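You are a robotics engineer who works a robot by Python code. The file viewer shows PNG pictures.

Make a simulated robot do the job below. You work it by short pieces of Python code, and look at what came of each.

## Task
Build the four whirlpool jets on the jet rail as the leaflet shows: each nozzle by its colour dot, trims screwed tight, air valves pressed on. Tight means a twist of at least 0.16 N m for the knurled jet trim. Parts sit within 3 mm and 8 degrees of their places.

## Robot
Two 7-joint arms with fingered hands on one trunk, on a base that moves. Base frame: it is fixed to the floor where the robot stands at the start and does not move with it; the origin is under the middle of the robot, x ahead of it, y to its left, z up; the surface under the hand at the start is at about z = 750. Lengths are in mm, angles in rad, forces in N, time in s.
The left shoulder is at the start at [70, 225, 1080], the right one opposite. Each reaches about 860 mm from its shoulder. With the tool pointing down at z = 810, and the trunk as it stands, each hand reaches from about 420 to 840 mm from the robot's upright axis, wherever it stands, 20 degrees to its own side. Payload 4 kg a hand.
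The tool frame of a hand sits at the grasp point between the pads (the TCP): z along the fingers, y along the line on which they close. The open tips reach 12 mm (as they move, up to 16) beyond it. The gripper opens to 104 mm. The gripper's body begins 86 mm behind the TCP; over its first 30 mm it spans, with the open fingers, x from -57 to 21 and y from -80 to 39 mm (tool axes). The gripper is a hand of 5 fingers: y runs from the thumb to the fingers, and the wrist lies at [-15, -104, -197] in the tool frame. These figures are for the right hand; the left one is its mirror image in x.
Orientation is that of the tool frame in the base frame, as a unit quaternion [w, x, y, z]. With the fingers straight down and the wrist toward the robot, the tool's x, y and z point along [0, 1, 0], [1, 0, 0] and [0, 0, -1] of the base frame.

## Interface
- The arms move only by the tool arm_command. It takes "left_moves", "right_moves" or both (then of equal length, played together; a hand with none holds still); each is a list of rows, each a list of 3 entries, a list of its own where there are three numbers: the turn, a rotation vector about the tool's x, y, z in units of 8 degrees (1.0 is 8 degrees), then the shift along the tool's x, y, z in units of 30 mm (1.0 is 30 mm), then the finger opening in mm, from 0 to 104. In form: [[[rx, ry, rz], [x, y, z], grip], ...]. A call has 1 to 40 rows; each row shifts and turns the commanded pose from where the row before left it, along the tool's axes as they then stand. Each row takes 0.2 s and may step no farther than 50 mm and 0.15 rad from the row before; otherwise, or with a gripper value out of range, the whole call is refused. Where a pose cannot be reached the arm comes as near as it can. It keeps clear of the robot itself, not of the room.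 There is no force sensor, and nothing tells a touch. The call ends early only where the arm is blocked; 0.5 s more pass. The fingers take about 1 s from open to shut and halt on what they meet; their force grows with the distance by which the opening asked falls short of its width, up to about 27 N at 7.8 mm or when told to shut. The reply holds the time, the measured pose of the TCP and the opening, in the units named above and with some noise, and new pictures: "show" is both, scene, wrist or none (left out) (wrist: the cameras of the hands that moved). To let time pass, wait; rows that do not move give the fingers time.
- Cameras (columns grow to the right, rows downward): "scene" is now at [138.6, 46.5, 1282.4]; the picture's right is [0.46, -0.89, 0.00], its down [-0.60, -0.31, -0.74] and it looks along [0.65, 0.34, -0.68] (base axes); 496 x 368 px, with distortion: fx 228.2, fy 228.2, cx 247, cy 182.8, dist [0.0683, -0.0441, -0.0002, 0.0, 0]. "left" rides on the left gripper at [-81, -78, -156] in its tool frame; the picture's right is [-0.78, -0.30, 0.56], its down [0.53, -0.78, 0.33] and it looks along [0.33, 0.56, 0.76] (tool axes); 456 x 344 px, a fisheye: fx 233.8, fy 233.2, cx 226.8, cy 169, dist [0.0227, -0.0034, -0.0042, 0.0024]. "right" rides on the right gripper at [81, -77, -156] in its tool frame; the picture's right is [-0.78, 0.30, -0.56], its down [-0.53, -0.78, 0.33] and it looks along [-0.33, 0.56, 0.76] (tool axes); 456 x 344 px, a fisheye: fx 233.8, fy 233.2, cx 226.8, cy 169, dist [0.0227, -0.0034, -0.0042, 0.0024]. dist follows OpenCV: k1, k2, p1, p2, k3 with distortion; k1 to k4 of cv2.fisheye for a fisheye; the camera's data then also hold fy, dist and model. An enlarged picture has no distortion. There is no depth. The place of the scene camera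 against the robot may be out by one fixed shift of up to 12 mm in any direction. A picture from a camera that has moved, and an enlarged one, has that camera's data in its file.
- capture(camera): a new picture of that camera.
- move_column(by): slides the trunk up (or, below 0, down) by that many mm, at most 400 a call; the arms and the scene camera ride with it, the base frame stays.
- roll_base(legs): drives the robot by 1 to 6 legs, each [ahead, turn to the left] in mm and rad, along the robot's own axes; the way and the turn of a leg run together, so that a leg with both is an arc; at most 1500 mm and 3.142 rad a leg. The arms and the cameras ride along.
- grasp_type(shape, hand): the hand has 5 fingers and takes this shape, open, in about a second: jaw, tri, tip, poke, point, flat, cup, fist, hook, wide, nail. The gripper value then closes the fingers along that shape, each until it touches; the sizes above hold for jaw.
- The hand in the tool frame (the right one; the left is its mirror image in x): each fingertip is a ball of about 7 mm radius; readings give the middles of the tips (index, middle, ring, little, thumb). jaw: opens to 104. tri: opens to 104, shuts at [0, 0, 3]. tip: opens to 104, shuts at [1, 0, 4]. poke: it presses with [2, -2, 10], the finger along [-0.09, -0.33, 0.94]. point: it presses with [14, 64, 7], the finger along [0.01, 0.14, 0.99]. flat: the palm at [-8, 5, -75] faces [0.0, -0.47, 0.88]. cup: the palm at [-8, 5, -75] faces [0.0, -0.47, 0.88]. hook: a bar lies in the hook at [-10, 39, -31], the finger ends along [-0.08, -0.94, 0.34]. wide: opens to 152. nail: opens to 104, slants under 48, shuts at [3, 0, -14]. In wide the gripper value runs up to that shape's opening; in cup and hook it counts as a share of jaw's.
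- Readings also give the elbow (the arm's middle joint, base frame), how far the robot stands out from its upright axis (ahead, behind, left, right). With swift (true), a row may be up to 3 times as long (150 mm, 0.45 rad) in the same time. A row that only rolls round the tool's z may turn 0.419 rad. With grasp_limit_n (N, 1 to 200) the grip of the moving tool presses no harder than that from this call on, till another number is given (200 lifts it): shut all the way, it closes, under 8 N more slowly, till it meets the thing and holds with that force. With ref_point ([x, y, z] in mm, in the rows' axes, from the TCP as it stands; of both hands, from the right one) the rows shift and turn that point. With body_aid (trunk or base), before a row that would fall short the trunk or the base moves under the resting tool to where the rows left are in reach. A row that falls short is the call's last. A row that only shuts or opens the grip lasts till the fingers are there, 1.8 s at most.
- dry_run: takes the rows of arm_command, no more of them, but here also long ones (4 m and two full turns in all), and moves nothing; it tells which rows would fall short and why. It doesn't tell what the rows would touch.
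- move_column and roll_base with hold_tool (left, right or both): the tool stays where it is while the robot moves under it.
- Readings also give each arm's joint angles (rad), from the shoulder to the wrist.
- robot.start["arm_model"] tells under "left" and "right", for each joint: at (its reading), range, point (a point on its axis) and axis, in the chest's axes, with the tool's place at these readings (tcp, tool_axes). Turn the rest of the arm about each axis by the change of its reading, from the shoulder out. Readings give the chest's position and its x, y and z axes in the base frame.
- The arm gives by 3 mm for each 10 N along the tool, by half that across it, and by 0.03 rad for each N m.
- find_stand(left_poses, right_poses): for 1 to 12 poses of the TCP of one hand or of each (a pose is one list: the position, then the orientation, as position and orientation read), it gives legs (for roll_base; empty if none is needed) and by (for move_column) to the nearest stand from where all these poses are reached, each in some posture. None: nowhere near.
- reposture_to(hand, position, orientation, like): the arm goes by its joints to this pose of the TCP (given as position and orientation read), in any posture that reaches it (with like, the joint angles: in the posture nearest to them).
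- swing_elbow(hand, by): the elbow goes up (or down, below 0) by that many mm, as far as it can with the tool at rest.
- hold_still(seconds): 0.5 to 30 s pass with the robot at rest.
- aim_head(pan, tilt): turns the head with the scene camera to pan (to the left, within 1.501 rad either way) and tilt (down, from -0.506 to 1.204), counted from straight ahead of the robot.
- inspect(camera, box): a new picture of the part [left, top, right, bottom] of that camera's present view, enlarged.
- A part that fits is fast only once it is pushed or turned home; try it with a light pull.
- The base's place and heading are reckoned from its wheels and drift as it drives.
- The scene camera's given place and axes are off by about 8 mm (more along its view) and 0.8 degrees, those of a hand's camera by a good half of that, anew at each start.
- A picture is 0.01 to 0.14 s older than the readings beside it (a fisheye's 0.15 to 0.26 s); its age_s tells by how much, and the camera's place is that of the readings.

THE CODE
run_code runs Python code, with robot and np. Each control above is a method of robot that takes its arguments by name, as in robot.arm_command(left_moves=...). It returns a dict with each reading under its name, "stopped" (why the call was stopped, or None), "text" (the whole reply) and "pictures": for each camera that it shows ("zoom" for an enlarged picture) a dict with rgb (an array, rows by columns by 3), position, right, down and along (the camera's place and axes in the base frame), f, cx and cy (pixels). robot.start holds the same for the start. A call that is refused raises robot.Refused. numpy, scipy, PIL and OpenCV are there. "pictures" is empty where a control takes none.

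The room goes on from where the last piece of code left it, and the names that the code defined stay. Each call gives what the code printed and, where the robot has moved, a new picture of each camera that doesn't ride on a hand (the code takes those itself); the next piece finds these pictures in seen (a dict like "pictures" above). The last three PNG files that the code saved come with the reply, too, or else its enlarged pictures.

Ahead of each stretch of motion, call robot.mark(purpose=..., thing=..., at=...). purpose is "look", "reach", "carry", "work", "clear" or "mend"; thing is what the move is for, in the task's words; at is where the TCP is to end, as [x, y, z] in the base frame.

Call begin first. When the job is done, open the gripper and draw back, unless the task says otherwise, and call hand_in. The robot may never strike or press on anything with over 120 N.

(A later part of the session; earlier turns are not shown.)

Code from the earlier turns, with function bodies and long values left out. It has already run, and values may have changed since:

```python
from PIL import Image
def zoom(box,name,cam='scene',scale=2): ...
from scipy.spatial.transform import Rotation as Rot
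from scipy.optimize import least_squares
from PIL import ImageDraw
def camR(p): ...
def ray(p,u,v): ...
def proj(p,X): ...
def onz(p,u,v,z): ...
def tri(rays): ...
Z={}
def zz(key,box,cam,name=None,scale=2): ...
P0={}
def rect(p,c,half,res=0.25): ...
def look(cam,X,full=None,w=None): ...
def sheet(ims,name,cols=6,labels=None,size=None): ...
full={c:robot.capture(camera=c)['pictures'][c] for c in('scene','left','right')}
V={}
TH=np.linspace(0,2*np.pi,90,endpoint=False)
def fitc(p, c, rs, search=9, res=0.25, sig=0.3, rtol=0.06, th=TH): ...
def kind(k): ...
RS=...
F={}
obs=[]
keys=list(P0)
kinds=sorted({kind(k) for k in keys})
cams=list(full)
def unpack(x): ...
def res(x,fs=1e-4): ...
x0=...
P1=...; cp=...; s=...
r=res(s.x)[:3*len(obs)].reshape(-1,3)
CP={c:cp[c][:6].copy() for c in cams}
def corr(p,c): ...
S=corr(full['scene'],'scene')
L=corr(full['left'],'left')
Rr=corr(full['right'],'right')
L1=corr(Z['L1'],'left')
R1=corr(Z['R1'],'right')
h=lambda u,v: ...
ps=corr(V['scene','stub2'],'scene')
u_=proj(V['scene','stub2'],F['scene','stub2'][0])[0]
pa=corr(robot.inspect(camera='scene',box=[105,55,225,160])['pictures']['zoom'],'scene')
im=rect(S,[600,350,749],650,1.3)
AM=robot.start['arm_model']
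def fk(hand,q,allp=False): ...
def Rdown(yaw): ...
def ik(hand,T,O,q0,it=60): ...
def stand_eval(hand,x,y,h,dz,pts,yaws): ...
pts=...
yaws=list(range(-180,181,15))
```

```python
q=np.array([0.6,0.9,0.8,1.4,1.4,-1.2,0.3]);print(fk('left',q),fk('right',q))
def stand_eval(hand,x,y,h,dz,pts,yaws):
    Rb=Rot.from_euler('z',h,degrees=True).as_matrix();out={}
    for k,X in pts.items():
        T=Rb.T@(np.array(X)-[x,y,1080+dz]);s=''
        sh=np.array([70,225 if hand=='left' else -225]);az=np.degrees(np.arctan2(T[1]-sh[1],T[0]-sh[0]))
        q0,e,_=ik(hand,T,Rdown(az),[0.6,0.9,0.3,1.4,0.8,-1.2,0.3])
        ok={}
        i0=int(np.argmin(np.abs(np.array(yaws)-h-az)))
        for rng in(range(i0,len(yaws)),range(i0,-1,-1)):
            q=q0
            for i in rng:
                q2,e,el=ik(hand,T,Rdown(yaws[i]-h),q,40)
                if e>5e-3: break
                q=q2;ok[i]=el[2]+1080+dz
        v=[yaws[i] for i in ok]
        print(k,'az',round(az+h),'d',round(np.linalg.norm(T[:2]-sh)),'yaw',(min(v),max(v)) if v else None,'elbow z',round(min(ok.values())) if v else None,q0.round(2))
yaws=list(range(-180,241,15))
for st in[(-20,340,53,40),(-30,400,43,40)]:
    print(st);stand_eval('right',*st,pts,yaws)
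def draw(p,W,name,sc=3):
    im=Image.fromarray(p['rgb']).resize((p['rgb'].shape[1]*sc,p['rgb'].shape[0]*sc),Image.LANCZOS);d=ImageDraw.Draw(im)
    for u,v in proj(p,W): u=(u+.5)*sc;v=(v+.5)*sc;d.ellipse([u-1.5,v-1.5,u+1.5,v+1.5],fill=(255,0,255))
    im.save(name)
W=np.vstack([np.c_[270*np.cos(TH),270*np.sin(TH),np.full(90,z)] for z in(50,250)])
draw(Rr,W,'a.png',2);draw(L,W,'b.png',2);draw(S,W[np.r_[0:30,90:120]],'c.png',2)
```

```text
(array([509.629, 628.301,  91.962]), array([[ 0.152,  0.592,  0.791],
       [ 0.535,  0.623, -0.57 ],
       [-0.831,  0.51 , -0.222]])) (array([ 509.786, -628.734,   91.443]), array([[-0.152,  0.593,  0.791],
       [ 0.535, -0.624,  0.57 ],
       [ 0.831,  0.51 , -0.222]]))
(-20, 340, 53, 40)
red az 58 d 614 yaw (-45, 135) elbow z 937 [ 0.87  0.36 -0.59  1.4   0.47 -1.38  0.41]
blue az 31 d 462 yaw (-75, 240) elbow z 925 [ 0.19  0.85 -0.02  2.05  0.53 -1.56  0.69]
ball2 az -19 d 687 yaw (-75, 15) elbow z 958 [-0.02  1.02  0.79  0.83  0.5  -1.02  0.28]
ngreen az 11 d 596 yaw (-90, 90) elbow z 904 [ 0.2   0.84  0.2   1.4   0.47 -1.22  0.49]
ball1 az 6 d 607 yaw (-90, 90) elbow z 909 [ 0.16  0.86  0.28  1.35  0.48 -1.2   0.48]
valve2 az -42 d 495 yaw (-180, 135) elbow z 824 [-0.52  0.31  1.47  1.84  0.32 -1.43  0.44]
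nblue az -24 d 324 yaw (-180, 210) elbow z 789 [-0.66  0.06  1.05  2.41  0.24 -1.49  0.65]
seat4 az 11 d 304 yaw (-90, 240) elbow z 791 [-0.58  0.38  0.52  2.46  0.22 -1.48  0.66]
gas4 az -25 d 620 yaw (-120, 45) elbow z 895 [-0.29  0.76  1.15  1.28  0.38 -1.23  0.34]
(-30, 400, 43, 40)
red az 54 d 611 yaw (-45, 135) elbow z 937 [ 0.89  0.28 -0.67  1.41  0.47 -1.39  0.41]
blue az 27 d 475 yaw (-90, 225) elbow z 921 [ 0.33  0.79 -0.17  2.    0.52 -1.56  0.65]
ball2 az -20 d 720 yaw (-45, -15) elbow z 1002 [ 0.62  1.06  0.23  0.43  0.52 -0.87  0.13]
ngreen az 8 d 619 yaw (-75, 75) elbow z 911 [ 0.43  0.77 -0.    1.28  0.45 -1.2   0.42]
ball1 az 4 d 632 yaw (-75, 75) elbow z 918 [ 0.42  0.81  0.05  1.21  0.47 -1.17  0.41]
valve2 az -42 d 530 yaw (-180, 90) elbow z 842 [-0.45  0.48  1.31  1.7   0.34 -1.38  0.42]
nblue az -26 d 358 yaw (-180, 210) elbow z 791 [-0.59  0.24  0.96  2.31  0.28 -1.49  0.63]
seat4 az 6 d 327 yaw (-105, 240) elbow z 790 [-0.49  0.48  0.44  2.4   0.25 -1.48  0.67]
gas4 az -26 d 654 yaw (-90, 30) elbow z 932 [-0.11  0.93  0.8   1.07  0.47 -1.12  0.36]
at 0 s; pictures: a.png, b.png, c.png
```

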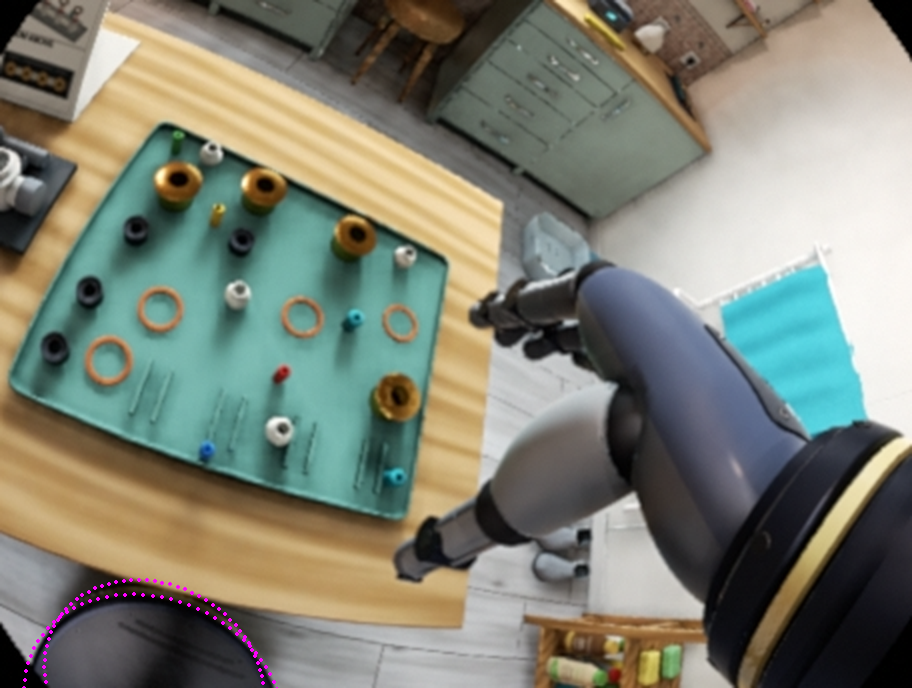

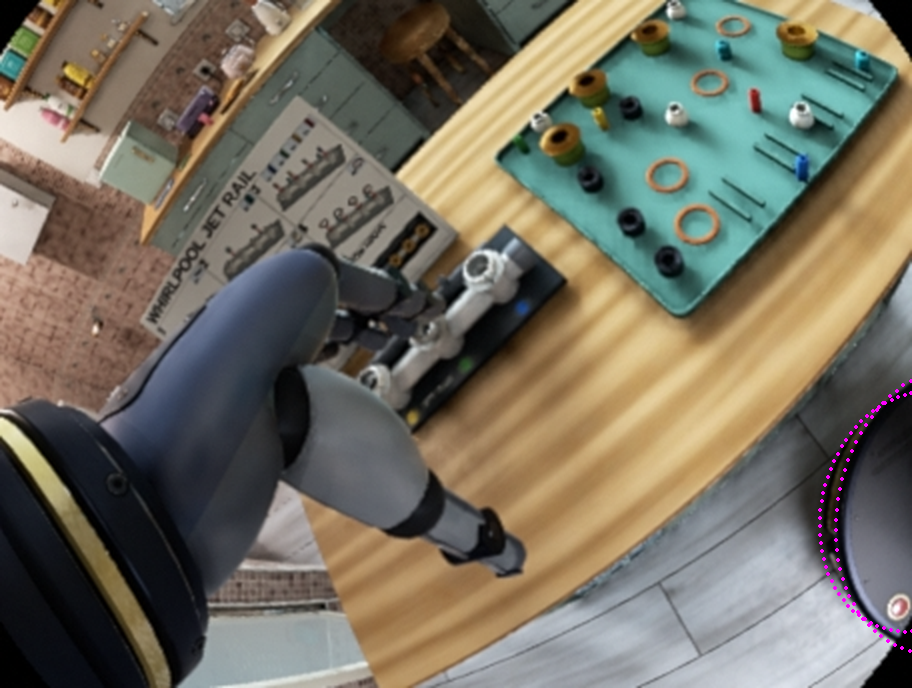

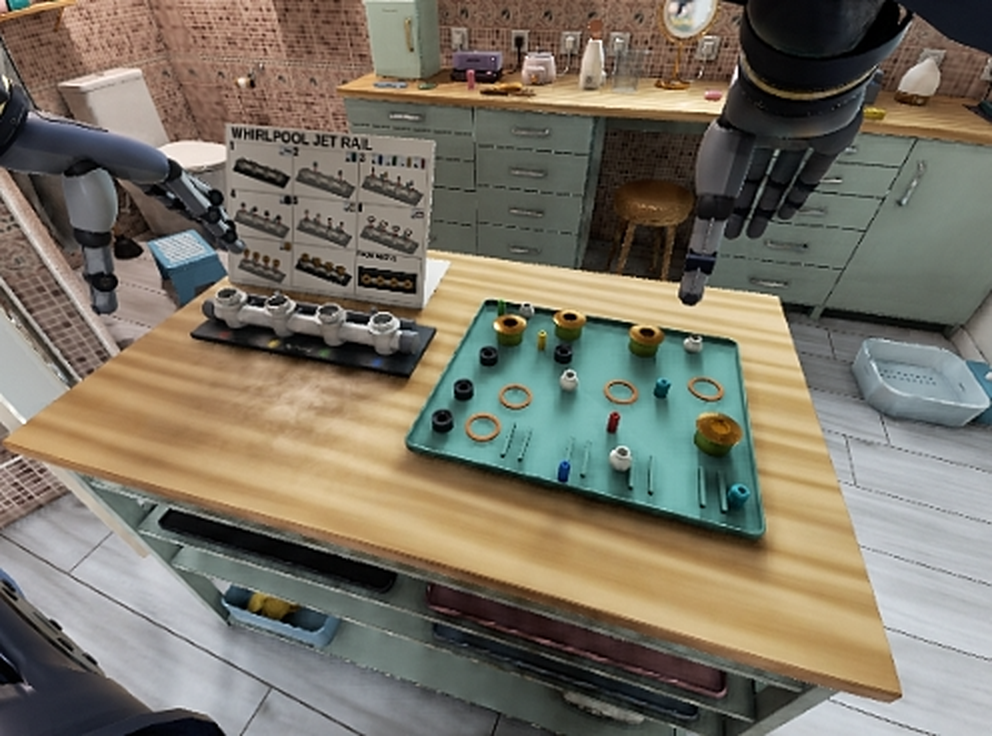

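```python
robot.mark(purpose='look',thing='floor on the way to the jet rail',at=[506,54,1093])
r=robot.aim_head(pan=1.35,tilt=0.75);print(r['text'])
S2=corr(r['pictures']['scene'],'scene')
Image.fromarray(rect(S2,[0,900,0],900,2.5)).save('a.png')
Image.fromarray(S2['rgb']).resize((992,736),Image.LANCZOS).save('b.png')
```

```text
time: 1.6
left_position: [330.9, 466.7, 1054.4]
left_orientation: [0.0, 0.707, 0.707, 0.0]
left_grip_width: 103.9
left_shape: jaw
left_fingertips: [[-6.3, 58.2, 2.9], [12.2, 59.5, 4.3], [28.2, 60.0, 0.0], [43.4, 56.6, -18.6], [0.5, -58.4, 1.9]]
left_joint angles: [-0.04, 1.234, 1.037, 2.126, 1.51, -1.976, 0.283]
left_elbow: [74.9, 542.6, 985.8]
right_position: [506.4, 53.9, 1093.3]
right_orientation: [0.0, 0.707, 0.707, 0.0]
right_grip_width: 103.5
right_shape: jaw
right_fingertips: [[5.8, 58.5, 2.8], [-10.5, 59.4, 3.7], [-27.8, 59.1, 0.6], [-42.9, 56.9, -19.3], [0.7, -58.8, 1.9]]
right_joint angles: [1.97, 0.164, -1.37, 1.606, -1.81, 1.735, -1.744]
right_elbow: [368.5, -258.0, 1210.2]
trunk travel left (down, up): [-575.0, 365.0]
robot x, y, heading: [0.3, 1.9, 0.004]
stands out: [582.0, 270.0, 608.0, 321.0]
chest position: [0.7, 0.2, 1079.8]
chest axes: [[1.0, 0.0, -0.0001], [0.0, 1.0, -0.0002], [0.0001, 0.0002, 1.0]]
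head pan, tilt: [1.349, 0.75]
at 2 s; pictures: scene, a.png, b.png
```

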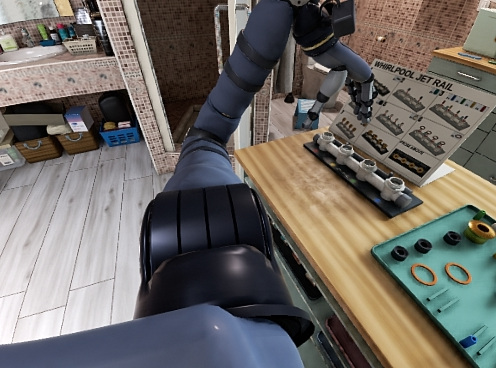

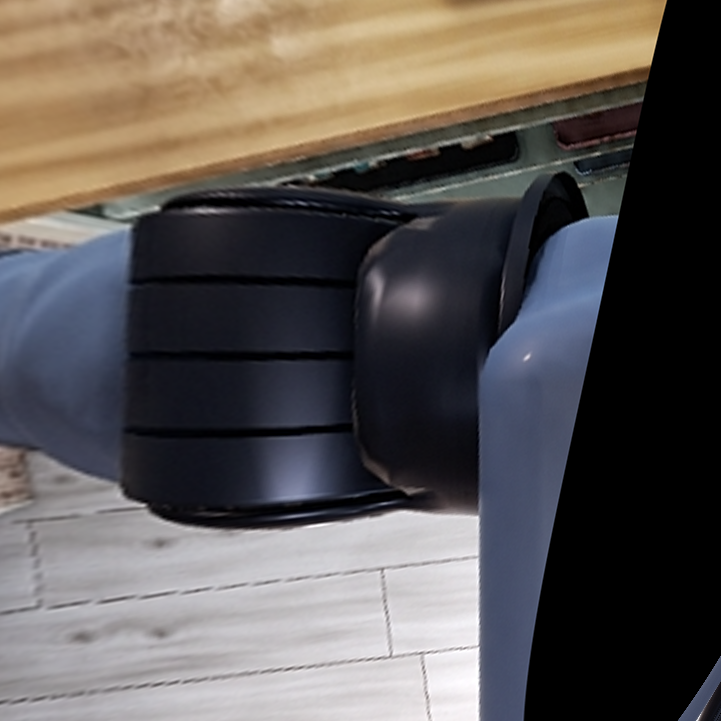

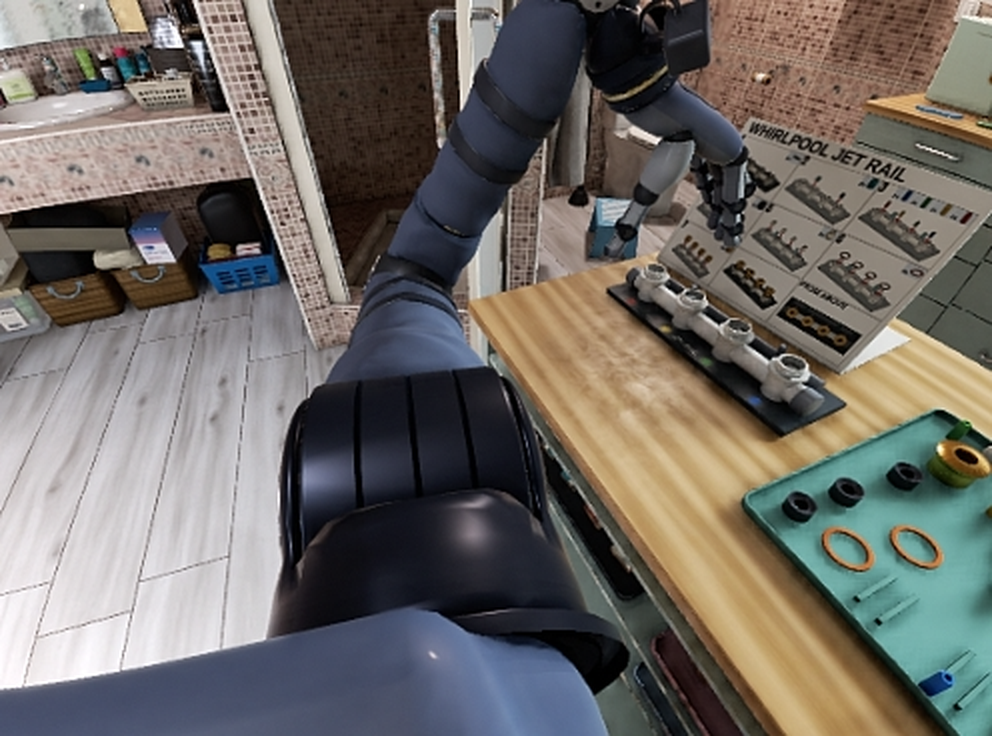

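```python
for n,uv in dict(showercorner=(160,174),basket=(125,146),door=(245,185),box=(0,170)).items(): print(n,onz(S2,*uv,0))
print('door low in first picture',onz(S,75,278,0),onz(S,0,262,0))
zoom([190,0,300,200],'a.png')
W=np.array([P1[k] for k in P1]);draw(S2,W,'b.png',2)
```

```text
showercorner [-336.381 1724.963    0.   ]
basket [-695.382 2236.805    0.   ]
door [ 345.844 1438.672    0.   ]
box [-1679.624  2063.025     0.   ]
door low in first picture [ 236.167 1182.461    0.   ] [  77.563 1671.889    0.   ]
at 2 s; pictures: a.png, b.png
```

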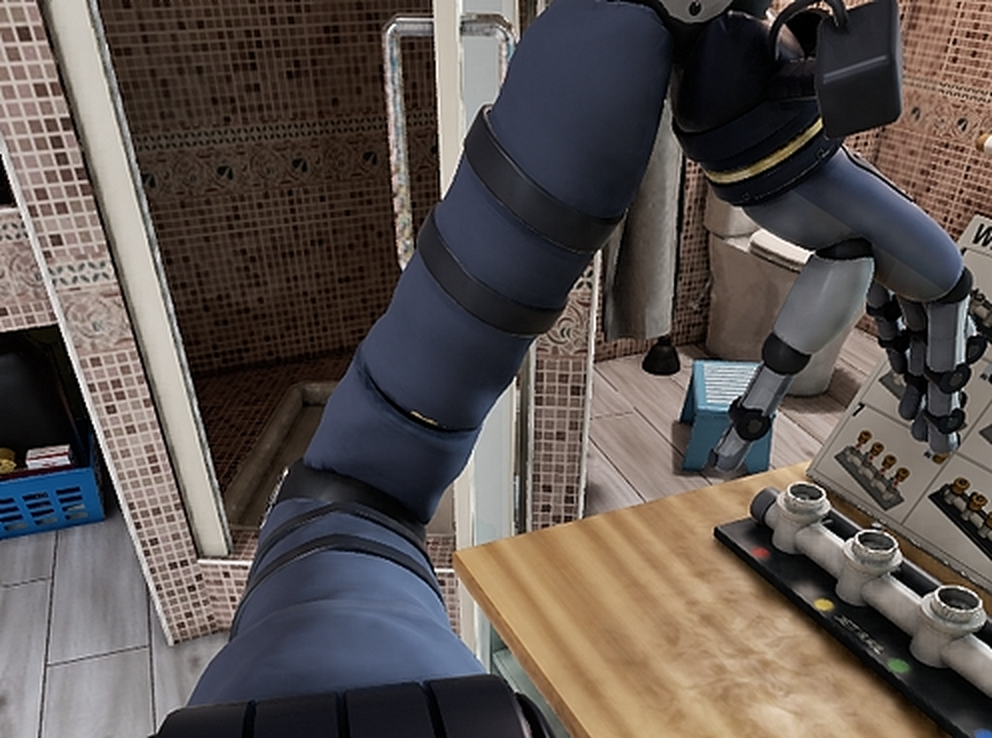

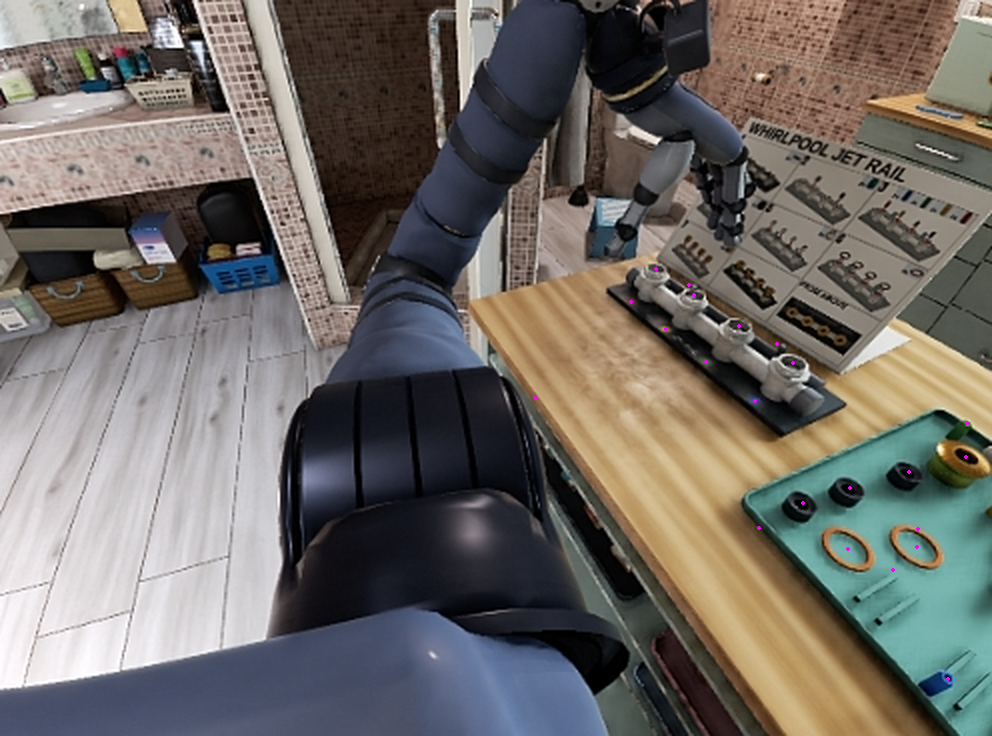

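```python
def quat(R):
    x,y,z,w=Rot.from_matrix(R).as_quat();return [float(w),float(x),float(y),float(z)]
def mat(q): return Rot.from_quat([q[1],q[2],q[3],q[0]]).as_matrix()
T=np.array([258,-575,1000.]);O=Rdown(-63)
q,e,el=ik('right',T-[0,0,1080],O,[0.1,1.1,0.8,1.6,0.8,-1.4,0.3]);print(q,e,el+[0,0,1080])
robot.mark(purpose='reach',thing='air valve (arm into working posture)',at=T.tolist())
try:
    r=robot.reposture_to(hand='right',position=T.tolist(),orientation=quat(O),like=q.tolist());print(r['text'])
except robot.Refused as e: print(e)
```

```text
[-0.89   1.089  1.611  2.24   1.051 -1.987  0.96 ] 0.010099156389909056 [ -35.756 -526.956  995.296]
time: 8.1
left_position: [331.0, 466.7, 1054.3]
left_orientation: [0.0, 0.707, 0.707, 0.0]
left_grip_width: 103.9
left_shape: jaw
left_fingertips: [[-6.3, 58.2, 2.9], [12.2, 59.5, 4.3], [28.2, 60.0, 0.0], [43.4, 56.6, -18.6], [0.5, -58.4, 1.9]]
left_joint angles: [-0.04, 1.232, 1.037, 2.126, 1.51, -1.976, 0.281]
left_elbow: [74.9, 542.6, 985.8]
right_position: [259.2, -575.0, 1000.6]
right_orientation: [0.001, 0.972, 0.233, 0.0]
right_grip_width: 103.7
right_shape: jaw
right_fingertips: [[5.8, 58.5, 2.8], [-10.5, 59.4, 3.7], [-27.8, 59.1, 0.6], [-42.9, 56.9, -19.3], [0.7, -58.8, 1.9]]
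right_joint angles: [-0.876, 1.087, 1.6, 2.239, 1.044, -1.997, 0.955]
right_elbow: [-34.0, -525.6, 993.0]
trunk travel left (down, up): [-575.0, 365.0]
robot x, y, heading: [0.3, 1.9, 0.004]
stands out: [407.0, 270.0, 608.0, 656.0]
chest position: [0.7, 0.0, 1080.2]
chest axes: [[1.0, 0.0, -0.0001], [0.0, 1.0, 0.0], [0.0001, 0.0, 1.0]]
head pan, tilt: [1.349, 0.75]
at 8 s; pictures: scene
```

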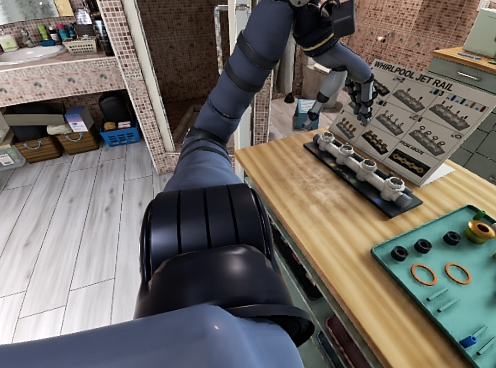

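```python
robot.mark(purpose='reach',thing='stand in front of the jet rail and tray',at=[600,200,1000])
r=robot.roll_base(legs=[[0,np.radians(92.5)],[340,0],[0,np.radians(-39.5)]]);print(r['stopped'],r['robot x, y, heading'])
r=robot.aim_head(pan=-0.62,tilt=0.72);print(r['text'])
```

```text
None [-22.8, 341.6, 0.934]
time: 18.6
left_position: [-202.5, 885.8, 1054.3]
left_orientation: [0.0, 0.313, 0.95, 0.0]
left_grip_width: 103.9
left_shape: jaw
left_fingertips: [[-6.3, 58.2, 2.9], [12.2, 59.5, 4.3], [28.2, 60.0, 0.0], [43.4, 56.6, -18.6], [0.5, -58.4, 1.9]]
left_joint angles: [-0.04, 1.229, 1.037, 2.129, 1.506, -1.979, 0.281]
left_elbow: [-414.0, 726.5, 988.7]
right_position: [591.9, 209.7, 1000.4]
right_orientation: [0.0, 0.762, 0.647, -0.001]
right_grip_width: 103.7
right_shape: jaw
right_fingertips: [[5.8, 58.5, 2.8], [-10.5, 59.4, 3.7], [-27.8, 59.1, 0.6], [-42.9, 56.9, -19.3], [0.7, -58.8, 1.9]]
right_joint angles: [-0.888, 1.084, 1.606, 2.241, 1.047, -1.99, 0.955]
right_elbow: [378.3, 1.3, 993.4]
trunk travel left (down, up): [-577.0, 363.0]
robot x, y, heading: [-22.8, 341.7, 0.936]
stands out: [407.0, 270.0, 607.0, 656.0]
chest position: [-24.5, 342.5, 1081.6]
chest axes: [[0.5935, 0.8048, 0.0], [-0.8048, 0.5935, 0.0], [0.0, 0.0, 1.0]]
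head pan, tilt: [-0.62, 0.719]
at 19 s; pictures: scene
```

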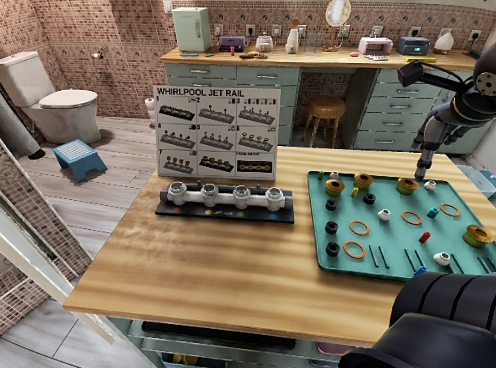

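```python
P={k:P1[k].copy() for k in keys}
P['stub2']=np.array([642.1,555.3,797.]);P['stub1']=P['stub2']+2*(P['green']-P['blue'])
RS.update(noz=[(2.8,1)],stub=[(4.35,-1)],seat=[(15.3,0)],gas=[(25.6,0),(19.8,0)],body=[(16.3,1),(18.6,-1)],dot=[(9.05,0)])
def pose_of(p): return np.array(p['position'],float),camR(p)
OBS=[]  # view id, cam, epoch, nominal pos, nominal R, key, dir in cam, weight, size ratio
for c,k,d,w in obs: OBS.append(dict(view='0'+c,cam=c+'0' if c=='scene' else c,ep=0,o=pose_of(V[c,k])[0],R=pose_of(V[c,k])[1],k=k,d=d,w=w))
nview=[0]
def measure(cam,ks,search=6,name='a.png',guess=None,size=200,cols=7,rs=None):
    f=robot.capture(camera=cam)['pictures'][cam];fc=corr(f,cam);out={};nview[0]+=1
    for k in ks:
        X=np.array((guess or {}).get(k,P.get(k)),float)
        if (X-fc['position'])@fc['along']<50: continue
        rr=(rs or {}).get(k) or RS[kind(k)]
        dist=np.linalg.norm(X-fc['position']);w=max(41 if cam=='scene' else 30,int(250*(max(r for r,_ in rr)+search+6)/dist))
        p=look(cam,X,fc,w)
        if p is None: continue
        pc=corr(p,cam);C,s,sc,ov=fitc(pc,X,rr,search=search)
        d=camR(pc).T@(C-pc['position'])
        out[k]=dict(view=nview[0],cam=cam,ep=1,o=pose_of(p)[0],R=pose_of(p)[1],k=k,d=d/np.linalg.norm(d),w=1,C=C,s=s,sc=sc,ov=ov,p=pc,dC=C-X)
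    if name and out: sheet([o['ov'] for o in out.values()],name,cols,[f"{k} {o['s']:.2f} {o['sc']:.1f}" for k,o in out.items()],size=size)
    return out
ms=measure('scene',keys,search=12,name='a.png')
mr=measure('right',keys,search=12,name='b.png')
for k in keys: print(k,ms[k]['dC'][:2] if k in ms else None,mr[k]['dC'][:2] if k in mr else None)
```

```text
ngreen [-5.092 -5.1  ] [-4.898 -4.146]
ball1 [-4.86 -5.11] [-4.524 -4.302]
trim1 [-4.784 -5.258] [-4.909 -4.582]
nyellow [-4.571 -5.085] [-4.776 -4.935]
seat1 [-4.663 -5.541] [-5.355 -4.807]
seat3 [-4.47  -5.909] [-5.631 -5.208]
seat4 [-4.417 -6.387] [-5.883 -5.558]
gas1 [-4.129 -5.714] [-5.188 -5.22 ]
gas2 [-4.287 -6.085] [-5.514 -5.578]
trim2 [-4.403 -4.907] [-4.375 -4.713]
trim3 [-3.992 -4.754] [-3.821 -4.964]
ball2 [-3.45  -4.632] [ 2.854 -0.894]
seat2 [-3.923 -5.373] [-4.322 -5.004]
ball3 [-4.191 -5.49 ] [-4.785 -5.415]
gas3 [-3.529 -5.235] [-4.207 -5.243]
gas4 [-3.272 -5.118] [-3.649 -5.491]
valve1 [-3.686 -5.074] [-4.007 -5.47 ]
nred [-3.935 -5.383] [-4.61  -5.632]
trim4 [-3.153 -5.407] [7.919 8.987]
ball4 [-3.802 -5.625] [-5.982 11.025]
nblue [-3.848 -5.973] [-4.994 -5.958]
valve2 None [-4.088 -6.066]
blue [-5.326 -6.135] None
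bdot [-5.409 -6.242] None
gdot [-5.823 -6.578] None
ydot [-5.892 -6.801] None
stub2 [-4.74  -5.179] None
green [-5.638 -6.28 ] None
yellow [-5.994 -6.457] None
red [-6.452 -6.646] None
rdot [-6.368 -7.181] None
stub1 [-5.144 -5.928] None
at 19 s; pictures: a.png, b.png
```

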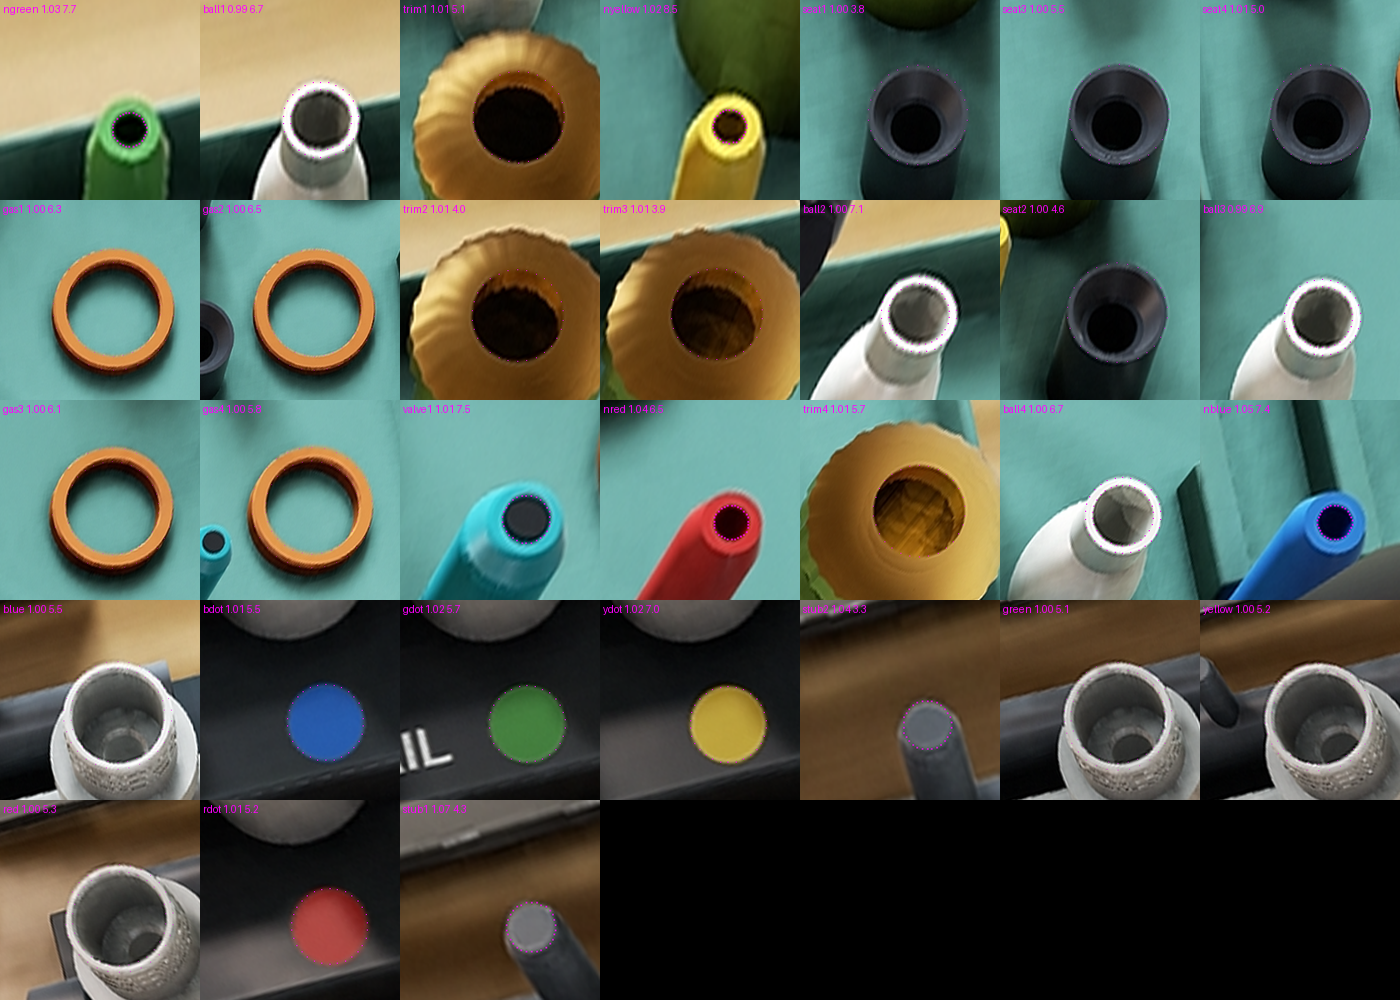

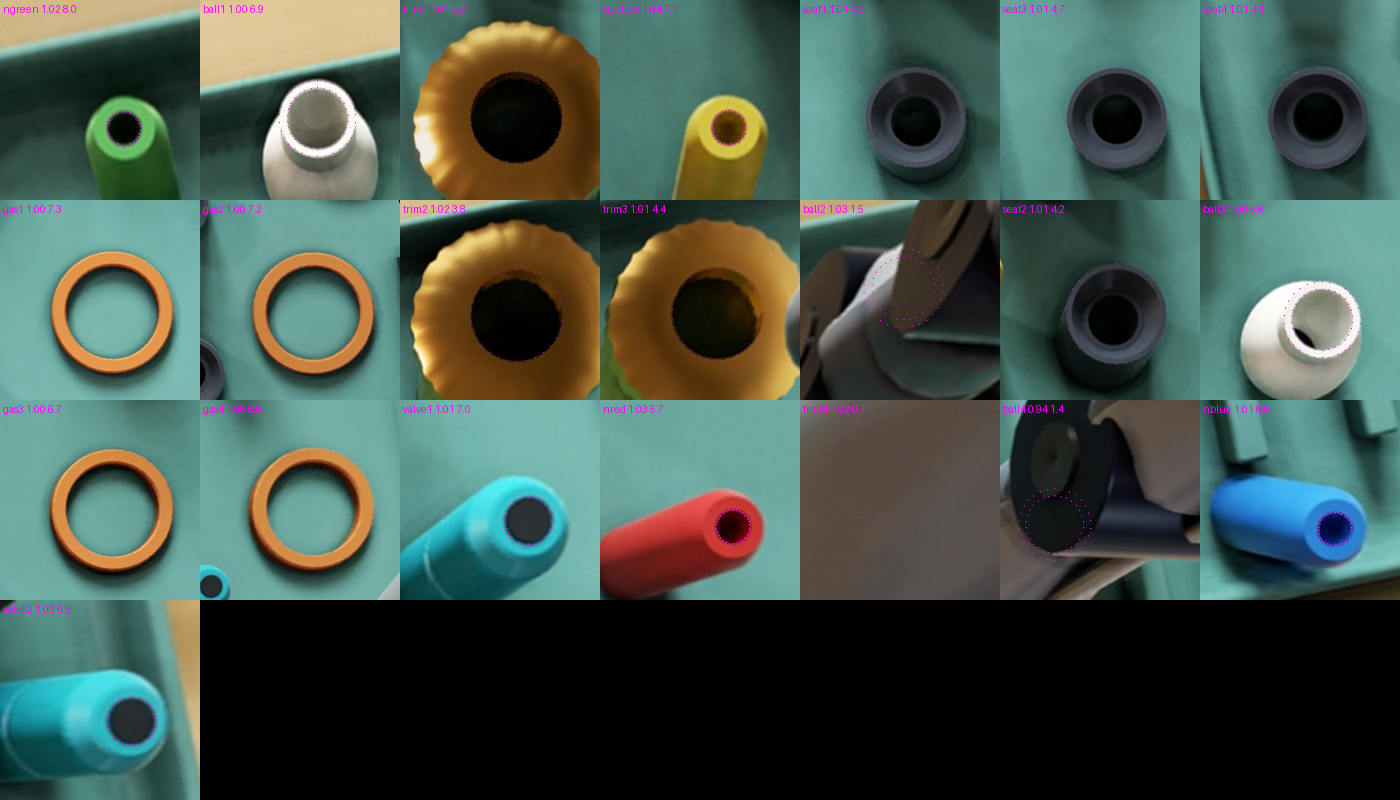

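```python
def add(m,minsc=3.2,skip=()):
    for k,o in m.items():
        if o['sc']>=minsc and k not in skip: OBS.append({q:o[q] for q in('view','cam','ep','o','R','k','d','w')})
add(ms);add(mr)
OBS.append(dict(view='0left',cam='left',ep=0,o=pose_of(Z['L1'])[0],R=pose_of(Z['L1'])[1],k='stub2',d=camR(Z['L1']).T@ray(Z['L1'],194.25,162.75)[1],w=0.4))
BAx={}
def BA(verbose=True):
    global P
    cs=['scene0','scene','left','right'];vs=list(dict.fromkeys(o['view'] for o in OBS));ks=list(dict.fromkeys(o['k'] for o in OBS));kd=sorted({kind(k) for k in ks})
    ci=np.array([cs.index(o['cam']) for o in OBS]);vi=np.array([vs.index(o['view']) for o in OBS]);ki=np.array([ks.index(o['k']) for o in OBS]);zi=np.array([kd.index(kind(k)) for k in ks])
    O_=np.array([o['o'] for o in OBS]);R_=np.array([o['R'] for o in OBS]);D_=np.array([o['d'] for o in OBS]);W_=np.array([o['w'] for o in OBS]);E0=np.array([o['ep']==0 for o in OBS])
    n1=24;n2=n1+3;n3=n2+6*len(vs);n4=n3+len(kd)
    def un(x): return x[:n1].reshape(4,6),x[n1:n2],x[n2:n3].reshape(-1,6),np.c_[x[n4:].reshape(-1,2),x[n3:n4][zi]]
    sg=np.array([[8,8,10,.01,.01,.01],[8,8,10,.01,.01,.01],[2.5,2.5,4,.005,.005,.005],[2.5,2.5,4,.005,.005,.005]])
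    def f(x,raw=False):
        c,e,v,X=un(x);Xo=X[ki].copy()
        Xe=Rot.from_euler('z',e[2]).apply(Xo-[600,300,0])+[600+e[0],300+e[1],0];Xo[E0]=Xe[E0]
        a=c[ci]+v[vi];q=np.einsum('nij,ni->nj',R_,Xo-O_)-a[:,:3];q=Rot.from_rotvec(-a[:,3:]).apply(q)
        n=np.linalg.norm(q,axis=1)[:,None];r=(q/n-D_)*n
        if raw: return r
        return np.r_[(r/(0.08+n*1e-4)*W_[:,None]).ravel(),(c/sg).ravel(),(v/[.25,.25,.25,.0008,.0008,.0008]).ravel(),(c[0]-c[1])/[4,4,4,.002,.002,.002]]
    x0=np.r_[CP['scene'],CP['scene'],CP['left'],CP['right'],BAx.get('e',[4.5,5.5,0]),np.zeros(6*len(vs)),[np.mean([P[k][2] for k in ks if kind(k)==q]) for q in kd],np.ravel([P[k][:2] for k in ks])]
    s=least_squares(f,x0,loss='soft_l1',f_scale=1.5,x_scale='jac');c,e,v,X=un(s.x);BAx['e']=e
    for i,cn in enumerate(cs): CP[cn]=c[i].copy()
    for k,x in zip(ks,X): P[k]=x
    cov=np.linalg.pinv(s.jac.T@s.jac);sd=np.sqrt(np.diag(cov))
    if verbose:
        r=np.linalg.norm(f(s.x,True),axis=1);print('cost',s.cost,'rms',np.sqrt((r**2).mean()),'epoch',e)
        for i,cn in enumerate(cs): print(cn,c[i][:3],np.degrees(c[i][3:]),'sd',sd[6*i:6*i+3])
        print({q:round(float(z),2) for q,z in zip(kd,s.x[n3:n4])},'sd z',sd[n3].round(2),'sd xy',sd[n4:n4+2])
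        for j,vn in list(enumerate(vs))[-6:]: print('view',vn,v[j][:3],v[j][3:]*1000,(vi==j).sum())
        print('bad',[(OBS[i]['view'],OBS[i]['k'],round(float(r[i]),2)) for i in np.where(r>0.4)[0]])
BA()
for k in keys: print(k,P[k])
ps=[look('scene',P[k]-[0,0,15]) for k in('blue','yellow')]
sheet([p['rgb'] for p in ps],'a.png',2,size=900)
```

```text
cost 38.38067233269085 rms 0.17930583800707445 epoch [ 4.499  1.88  -0.004]
scene0 [ 5.237  5.546 12.317] [ 0.685 -0.466 -0.401] sd [2.444 2.377 3.472]
scene [ 6.342  5.255 12.331] [ 0.676 -0.462 -0.394] sd [2.487 2.44  3.592]
left [ 1.991 -0.649 -4.198] [-0.071  0.031  0.185] sd [2.324 2.012 3.523]
right [-1.728 -2.44  -8.378] [-0.374  0.38   0.17 ] sd [2.166 2.247 3.594]
{'ball': 789.63, 'body': 830.6, 'dot': 771.35, 'gas': 764.82, 'noz': 795.6, 'seat': 781.77, 'stub': 805.21, 'trim': 796.91, 'valve': 788.68} sd z 3.98 sd xy [3.358 2.433]
view 0scene [0.    0.006 0.006] [ 0.085 -0.056 -0.062] 32
view 0left [ 0.018 -0.006 -0.013] [-0.031  0.014  0.076] 27
view 0right [ 0.025 -0.041 -0.058] [0.254 0.13  0.259] 22
view 1 [0.01  0.004 0.006] [ 0.034 -0.036 -0.019] 31
view 2 [-0.041  0.02   0.039] [-0.395 -0.002 -0.185] 19
bad [('0scene', 'seat2', 0.63), ('0scene', 'trim4', 0.46), ('0right', 'seat2', 0.85), ('0right', 'trim4', 0.83), ('0left', 'stub2', 1.1)]
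ngreen [774.395 367.82  795.599]
ball1 [792.31  324.048 789.627]
trim1 [720.838 322.359 796.908]
nyellow [720.659 260.832 795.599]
seat1 [648.872 325.601 781.775]
seat3 [560.313 320.632 781.775]
seat4 [491.587 314.42  781.775]
gas1 [593.532 247.674 764.817]
gas2 [515.8   261.827 764.817]
trim2 [784.935 236.556 796.908]
trim3 [804.295 106.533 796.908]
ball2 [836.689  33.344 789.627]
seat2 [713.429 217.988 781.775]
ball3 [653.114 183.961 789.627]
gas3 [680.244 107.898 764.817]
gas4 [750.127  -4.838 764.817]
valve1 [706.226  53.821 788.681]
nred [599.973  97.139 795.599]
trim4 [644.55  -30.707 796.908]
ball4 [546.396  70.267 789.627]
nblue [489.17  127.538 795.599]
valve2 [560.339 -69.598 788.681]
blue [589.37  489.813 830.601]
bdot [548.623 479.986 771.353]
gdot [526.025 572.866 771.353]
ydot [503.646 665.52  771.353]
stub2 [631.603 549.17  805.208]
green [566.626 582.537 830.601]
yellow [544.049 675.361 830.601]
red [521.524 768.194 830.601]
rdot [481.042 758.327 771.353]
stub1 [586.717 734.442 805.208]
at 19 s; pictures: a.png
```

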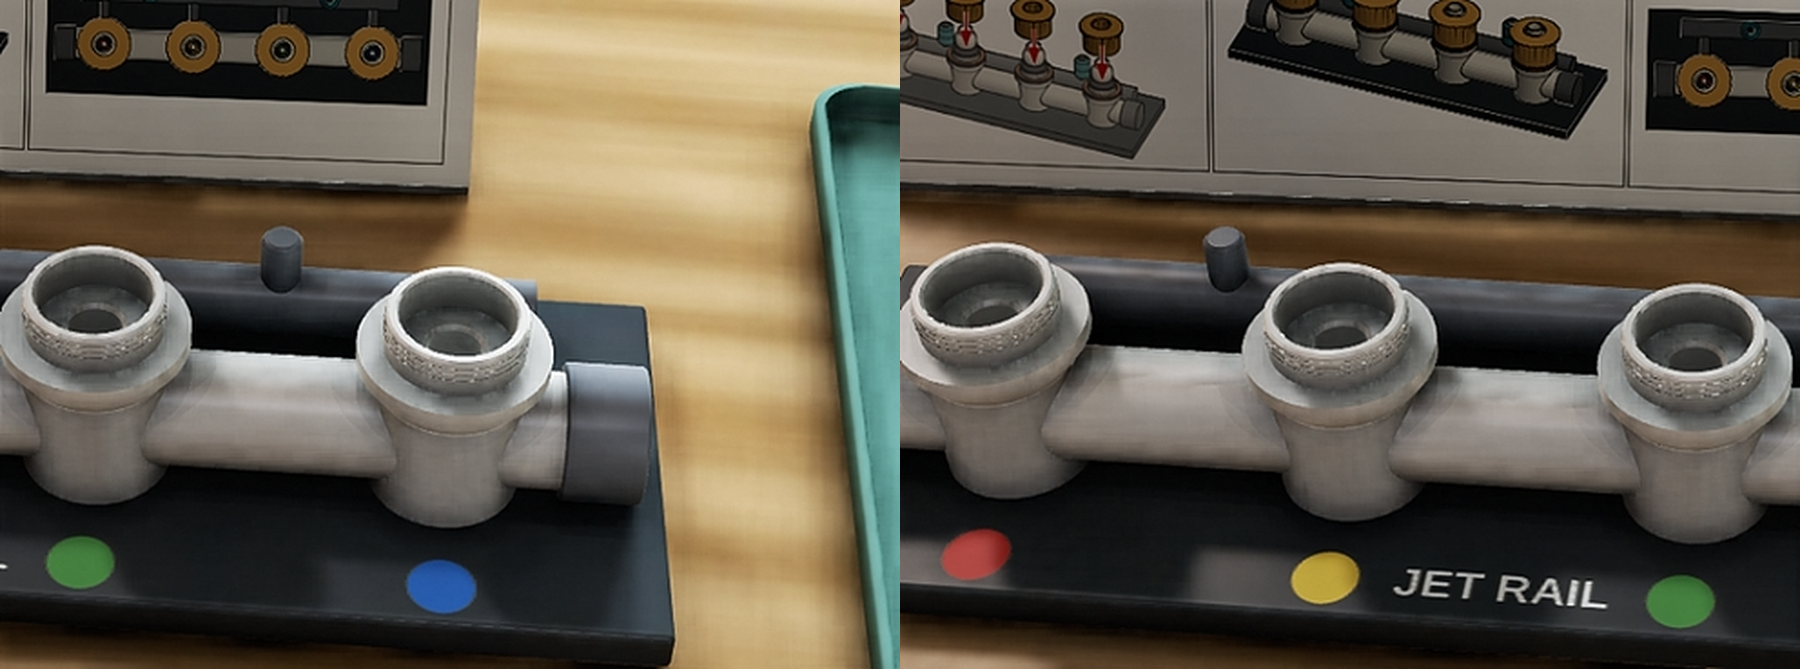

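```python
from scipy.spatial.transform import Slerp
ST={}
def upd(r):
    ST['r']=r;ST['p']=np.array(r['right_position'],float);ST['R']=mat(r['right_orientation']);ST['w']=r['right_grip_width'];ST['tips']=np.array(r['right_fingertips'])
def yaw_of(R): return np.degrees(np.arctan2(R[1,1],R[0,1]))
def brief(r):
    e=Rot.from_matrix(ST['R']@CMD['R'].T).as_rotvec()
    print(f"t={r['time']} stop={r['stopped']} p={ST['p']} err={(ST['p']-CMD['p']).round(1)} rerr={np.degrees(e).round(2)} yaw={yaw_of(ST['R']):.1f} w={ST['w']} elb={r['right_elbow']} q={r['right_joint angles']} chestz={r['chest position'][2]}")
def mkrows(poses):
    p,R=CMD['p'].copy(),CMD['R'].copy();rows=[]
    for X,O,g in poses:
        rows.append([(Rot.from_matrix(R.T@O).as_rotvec()/np.radians(8)).round(5).tolist(),(R.T@(X-p)/30).round(5).tolist(),float(g)]);p,R=np.array(X,float),O
    return rows
def plan(wps,v=42,w=0.13,rad=45,acc=14,vend=5):
    # wps: list of (pos, R or yaw or None, grip or None); corners rounded, eased at both ends
    Xs=[CMD['p'].copy()];Os=[CMD['R']];Gs=[CMD['g']]
    for X,O,g in wps:
        Xs.append(np.array(X,float));Os.append(Os[-1] if O is None else (O if isinstance(O,np.ndarray) else Rdown(O)));Gs.append(Gs[-1] if g is None else g)
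    Xs=np.array(Xs);n=len(Xs)-1;sl=Slerp(np.arange(n+1),Rot.from_matrix(Os));Ls=np.linalg.norm(np.diff(Xs,axis=0),axis=1)+1e-6
    t=np.linspace(0,n,200*n+1);X=np.c_[[np.interp(t,np.arange(n+1),Xs[:,i]) for i in range(3)]].T
    for i in range(1,n):
        a=min(0.5,rad/Ls[i-1]);b=min(0.5,rad/Ls[i]);m=(t>i-a)&(t<i+b);tt=t[m]
        s=np.where(tt<i,0.5*(tt-i+a)/a,0.5+0.5*(tt-i)/b)[:,None]
        A=Xs[i]+(Xs[i-1]-Xs[i])*a;B=Xs[i]+(Xs[i+1]-Xs[i])*b;X[m]=(1-s)**2*A+2*s*(1-s)*Xs[i]+s*s*B
    Rr_=sl(t);ds=np.maximum(np.linalg.norm(np.diff(X,axis=0),axis=1),(Rr_[:-1].inv()*Rr_[1:]).magnitude()*v/w)+1e-9
    s=np.r_[0,np.cumsum(ds)];Lt=s[-1]
    for N in range(1,200):
        k=np.arange(N);st=np.minimum(v,np.minimum(vend+acc*(k+0.3),vend+acc*(N-1-k)*0.7))
        if st.sum()>=Lt: break
    tt=np.interp(np.cumsum(st)*Lt/st.sum(),s,t).clip(0,n)
    return [(np.array([np.interp(u,t,X[:,i]) for i in range(3)]),sl(u).as_matrix(),float(np.interp(u,np.arange(n+1),Gs))) for u in tt]
def play(poses,quiet=False,**kw):
    for i in range(0,len(poses),40):
        ch=poses[i:i+40];r=robot.arm_command(right_moves=mkrows(ch),**kw);upd(r)
        CMD['p'],CMD['R'],CMD['g']=np.array(ch[-1][0],float),ch[-1][1],ch[-1][2]
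        if r['stopped']:
            brief(r);print(r['text']);raise RuntimeError('stopped')
    if not quiet: brief(r)
    return r
def dry(poses):
    r=robot.dry_run(right_moves=mkrows(poses[:40]));return r['text']
def go(wps,quiet=False,lim=None,**kw):
    return play(plan(wps,**kw),quiet,**({'grasp_limit_n':lim} if lim else {}))
def grip(g,lim=None,quiet=False):
    return play([(CMD['p'],CMD['R'],g)],quiet,**({'grasp_limit_n':lim} if lim else {}))
robot.mark(purpose='reach',thing='air valve',at=[706,54,790])
r=robot.grasp_type(shape='tri',hand='right');upd(r);print(r['text'])
CMD=dict(p=ST['p'].copy(),R=ST['R'].copy(),g=104)
p=robot.capture(camera='right')['pictures']['right'];print(p['position'],camR(p))
draw(corr(p,'right'),ST['p']+ST['tips']@ST['R'].T,'a.png',2)
print(dry(plan([([680,70,880],-20,50)])))
```

```text
time: 19.5
left_position: [-202.5, 885.8, 1054.3]
left_orientation: [0.0, 0.313, 0.95, 0.0]
left_grip_width: 103.9
left_shape: jaw
left_fingertips: [[-6.3, 58.2, 2.9], [12.2, 59.5, 4.3], [28.2, 60.0, 0.0], [43.4, 56.6, -18.6], [0.5, -58.4, 1.9]]
left_joint angles: [-0.04, 1.229, 1.037, 2.129, 1.506, -1.979, 0.281]
left_elbow: [-414.0, 726.5, 988.7]
right_position: [591.8, 209.7, 1000.5]
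right_orientation: [0.0, 0.763, 0.647, -0.001]
right_grip_width: 101.8
right_shape: tri
right_fingertips: [[8.7, 57.6, 2.7], [-9.1, 58.7, 3.6], [-25.5, -7.7, -50.4], [-37.1, -9.8, -56.3], [0.7, -58.8, 1.9]]
right_joint angles: [-0.888, 1.084, 1.606, 2.241, 1.047, -1.99, 0.956]
right_elbow: [378.3, 1.3, 993.4]
trunk travel left (down, up): [-577.0, 363.0]
robot x, y, heading: [-22.8, 341.7, 0.936]
stands out: [407.0, 270.0, 607.0, 651.0]
chest position: [-24.5, 342.5, 1081.6]
chest axes: [[0.5935, 0.8048, 0.0], [-0.8048, 0.5935, 0.0], [0.0, 0.0, 1.0]]
head pan, tilt: [-0.62, 0.719]
[ 528.7  301.3 1156.2] [[ 0.165 -0.854  0.494]
 [-0.813 -0.401 -0.422]
 [ 0.558 -0.332 -0.76 ]]
every row is in reach
right fingertips at the last pose, as now bent (base frame): [[738.0, 57.0, 877.0], [733.0, 40.0, 876.0], [664.0, 48.0, 930.0], [659.0, 37.0, 936.0], [625.0, 89.0, 878.0]]
at 20 s; pictures: scene, a.png
```

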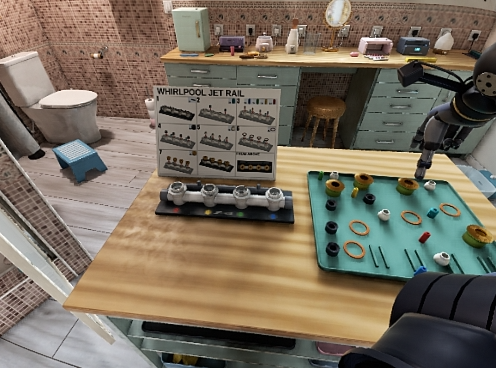

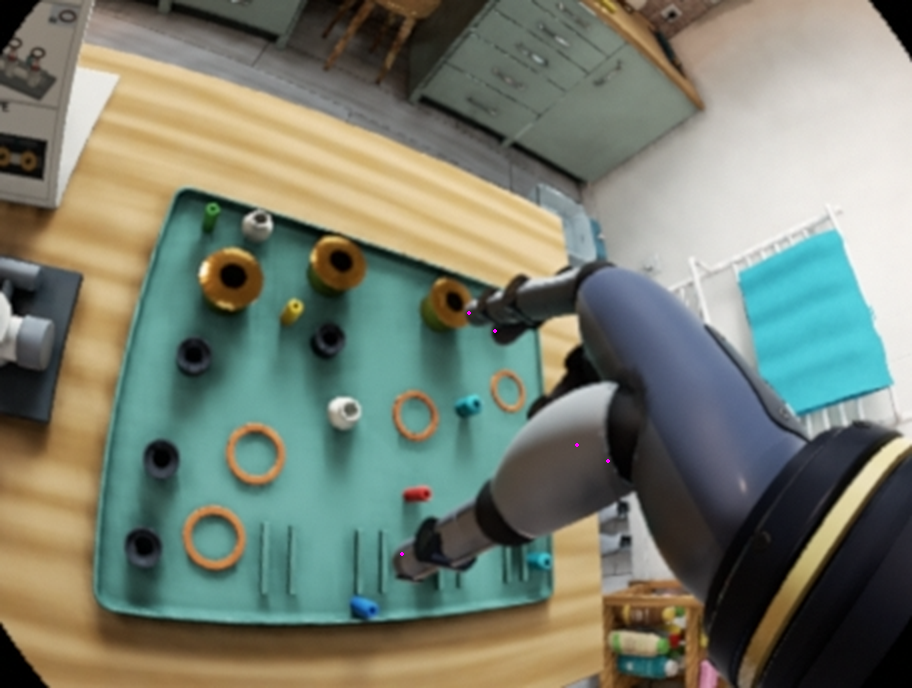

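```python
def tipsW(): return ST['p']+ST['tips']@ST['R'].T
def ovl(p,pts=(),spheres=(),circles=(),sc=2):
    im=Image.fromarray(p['rgb']).resize((p['rgb'].shape[1]*sc,p['rgb'].shape[0]*sc),Image.LANCZOS);d=ImageDraw.Draw(im)
    def dots(W,col,r=1):
        for u,v in proj(p,W): u=(u+.5)*sc;v=(v+.5)*sc;d.ellipse([u-r,v-r,u+r,v+r],fill=col)
    if len(pts): dots(np.array(pts),(255,0,255),2)
    for X,r in spheres:
        n=X-p['position'];n/=np.linalg.norm(n);a=np.cross(n,[0,0,1]);a/=np.linalg.norm(a);b=np.cross(n,a)
        dots(X+r*(np.outer(np.cos(TH[::2]),a)+np.outer(np.sin(TH[::2]),b)),(255,255,0))
    for X,r in circles: dots(np.array(X)+r*np.c_[np.cos(TH[::2]),np.sin(TH[::2]),0*TH[::2]],(255,0,255))
    return im
T=tipsW();ims=[];TP={}
for c,i in[('right',0),('right',4),('scene',4)]:
    p=look(c,T[i]);TP[c,i]=p;ims.append(ovl(corr(p,c),T[[0,1,4]],[(T[j],7) for j in(0,1,4)]))
for im,n in zip(ims,'abc'): im.save(n+'.png')
```

```text
at 20 s; pictures: a.png, b.png, c.png
```

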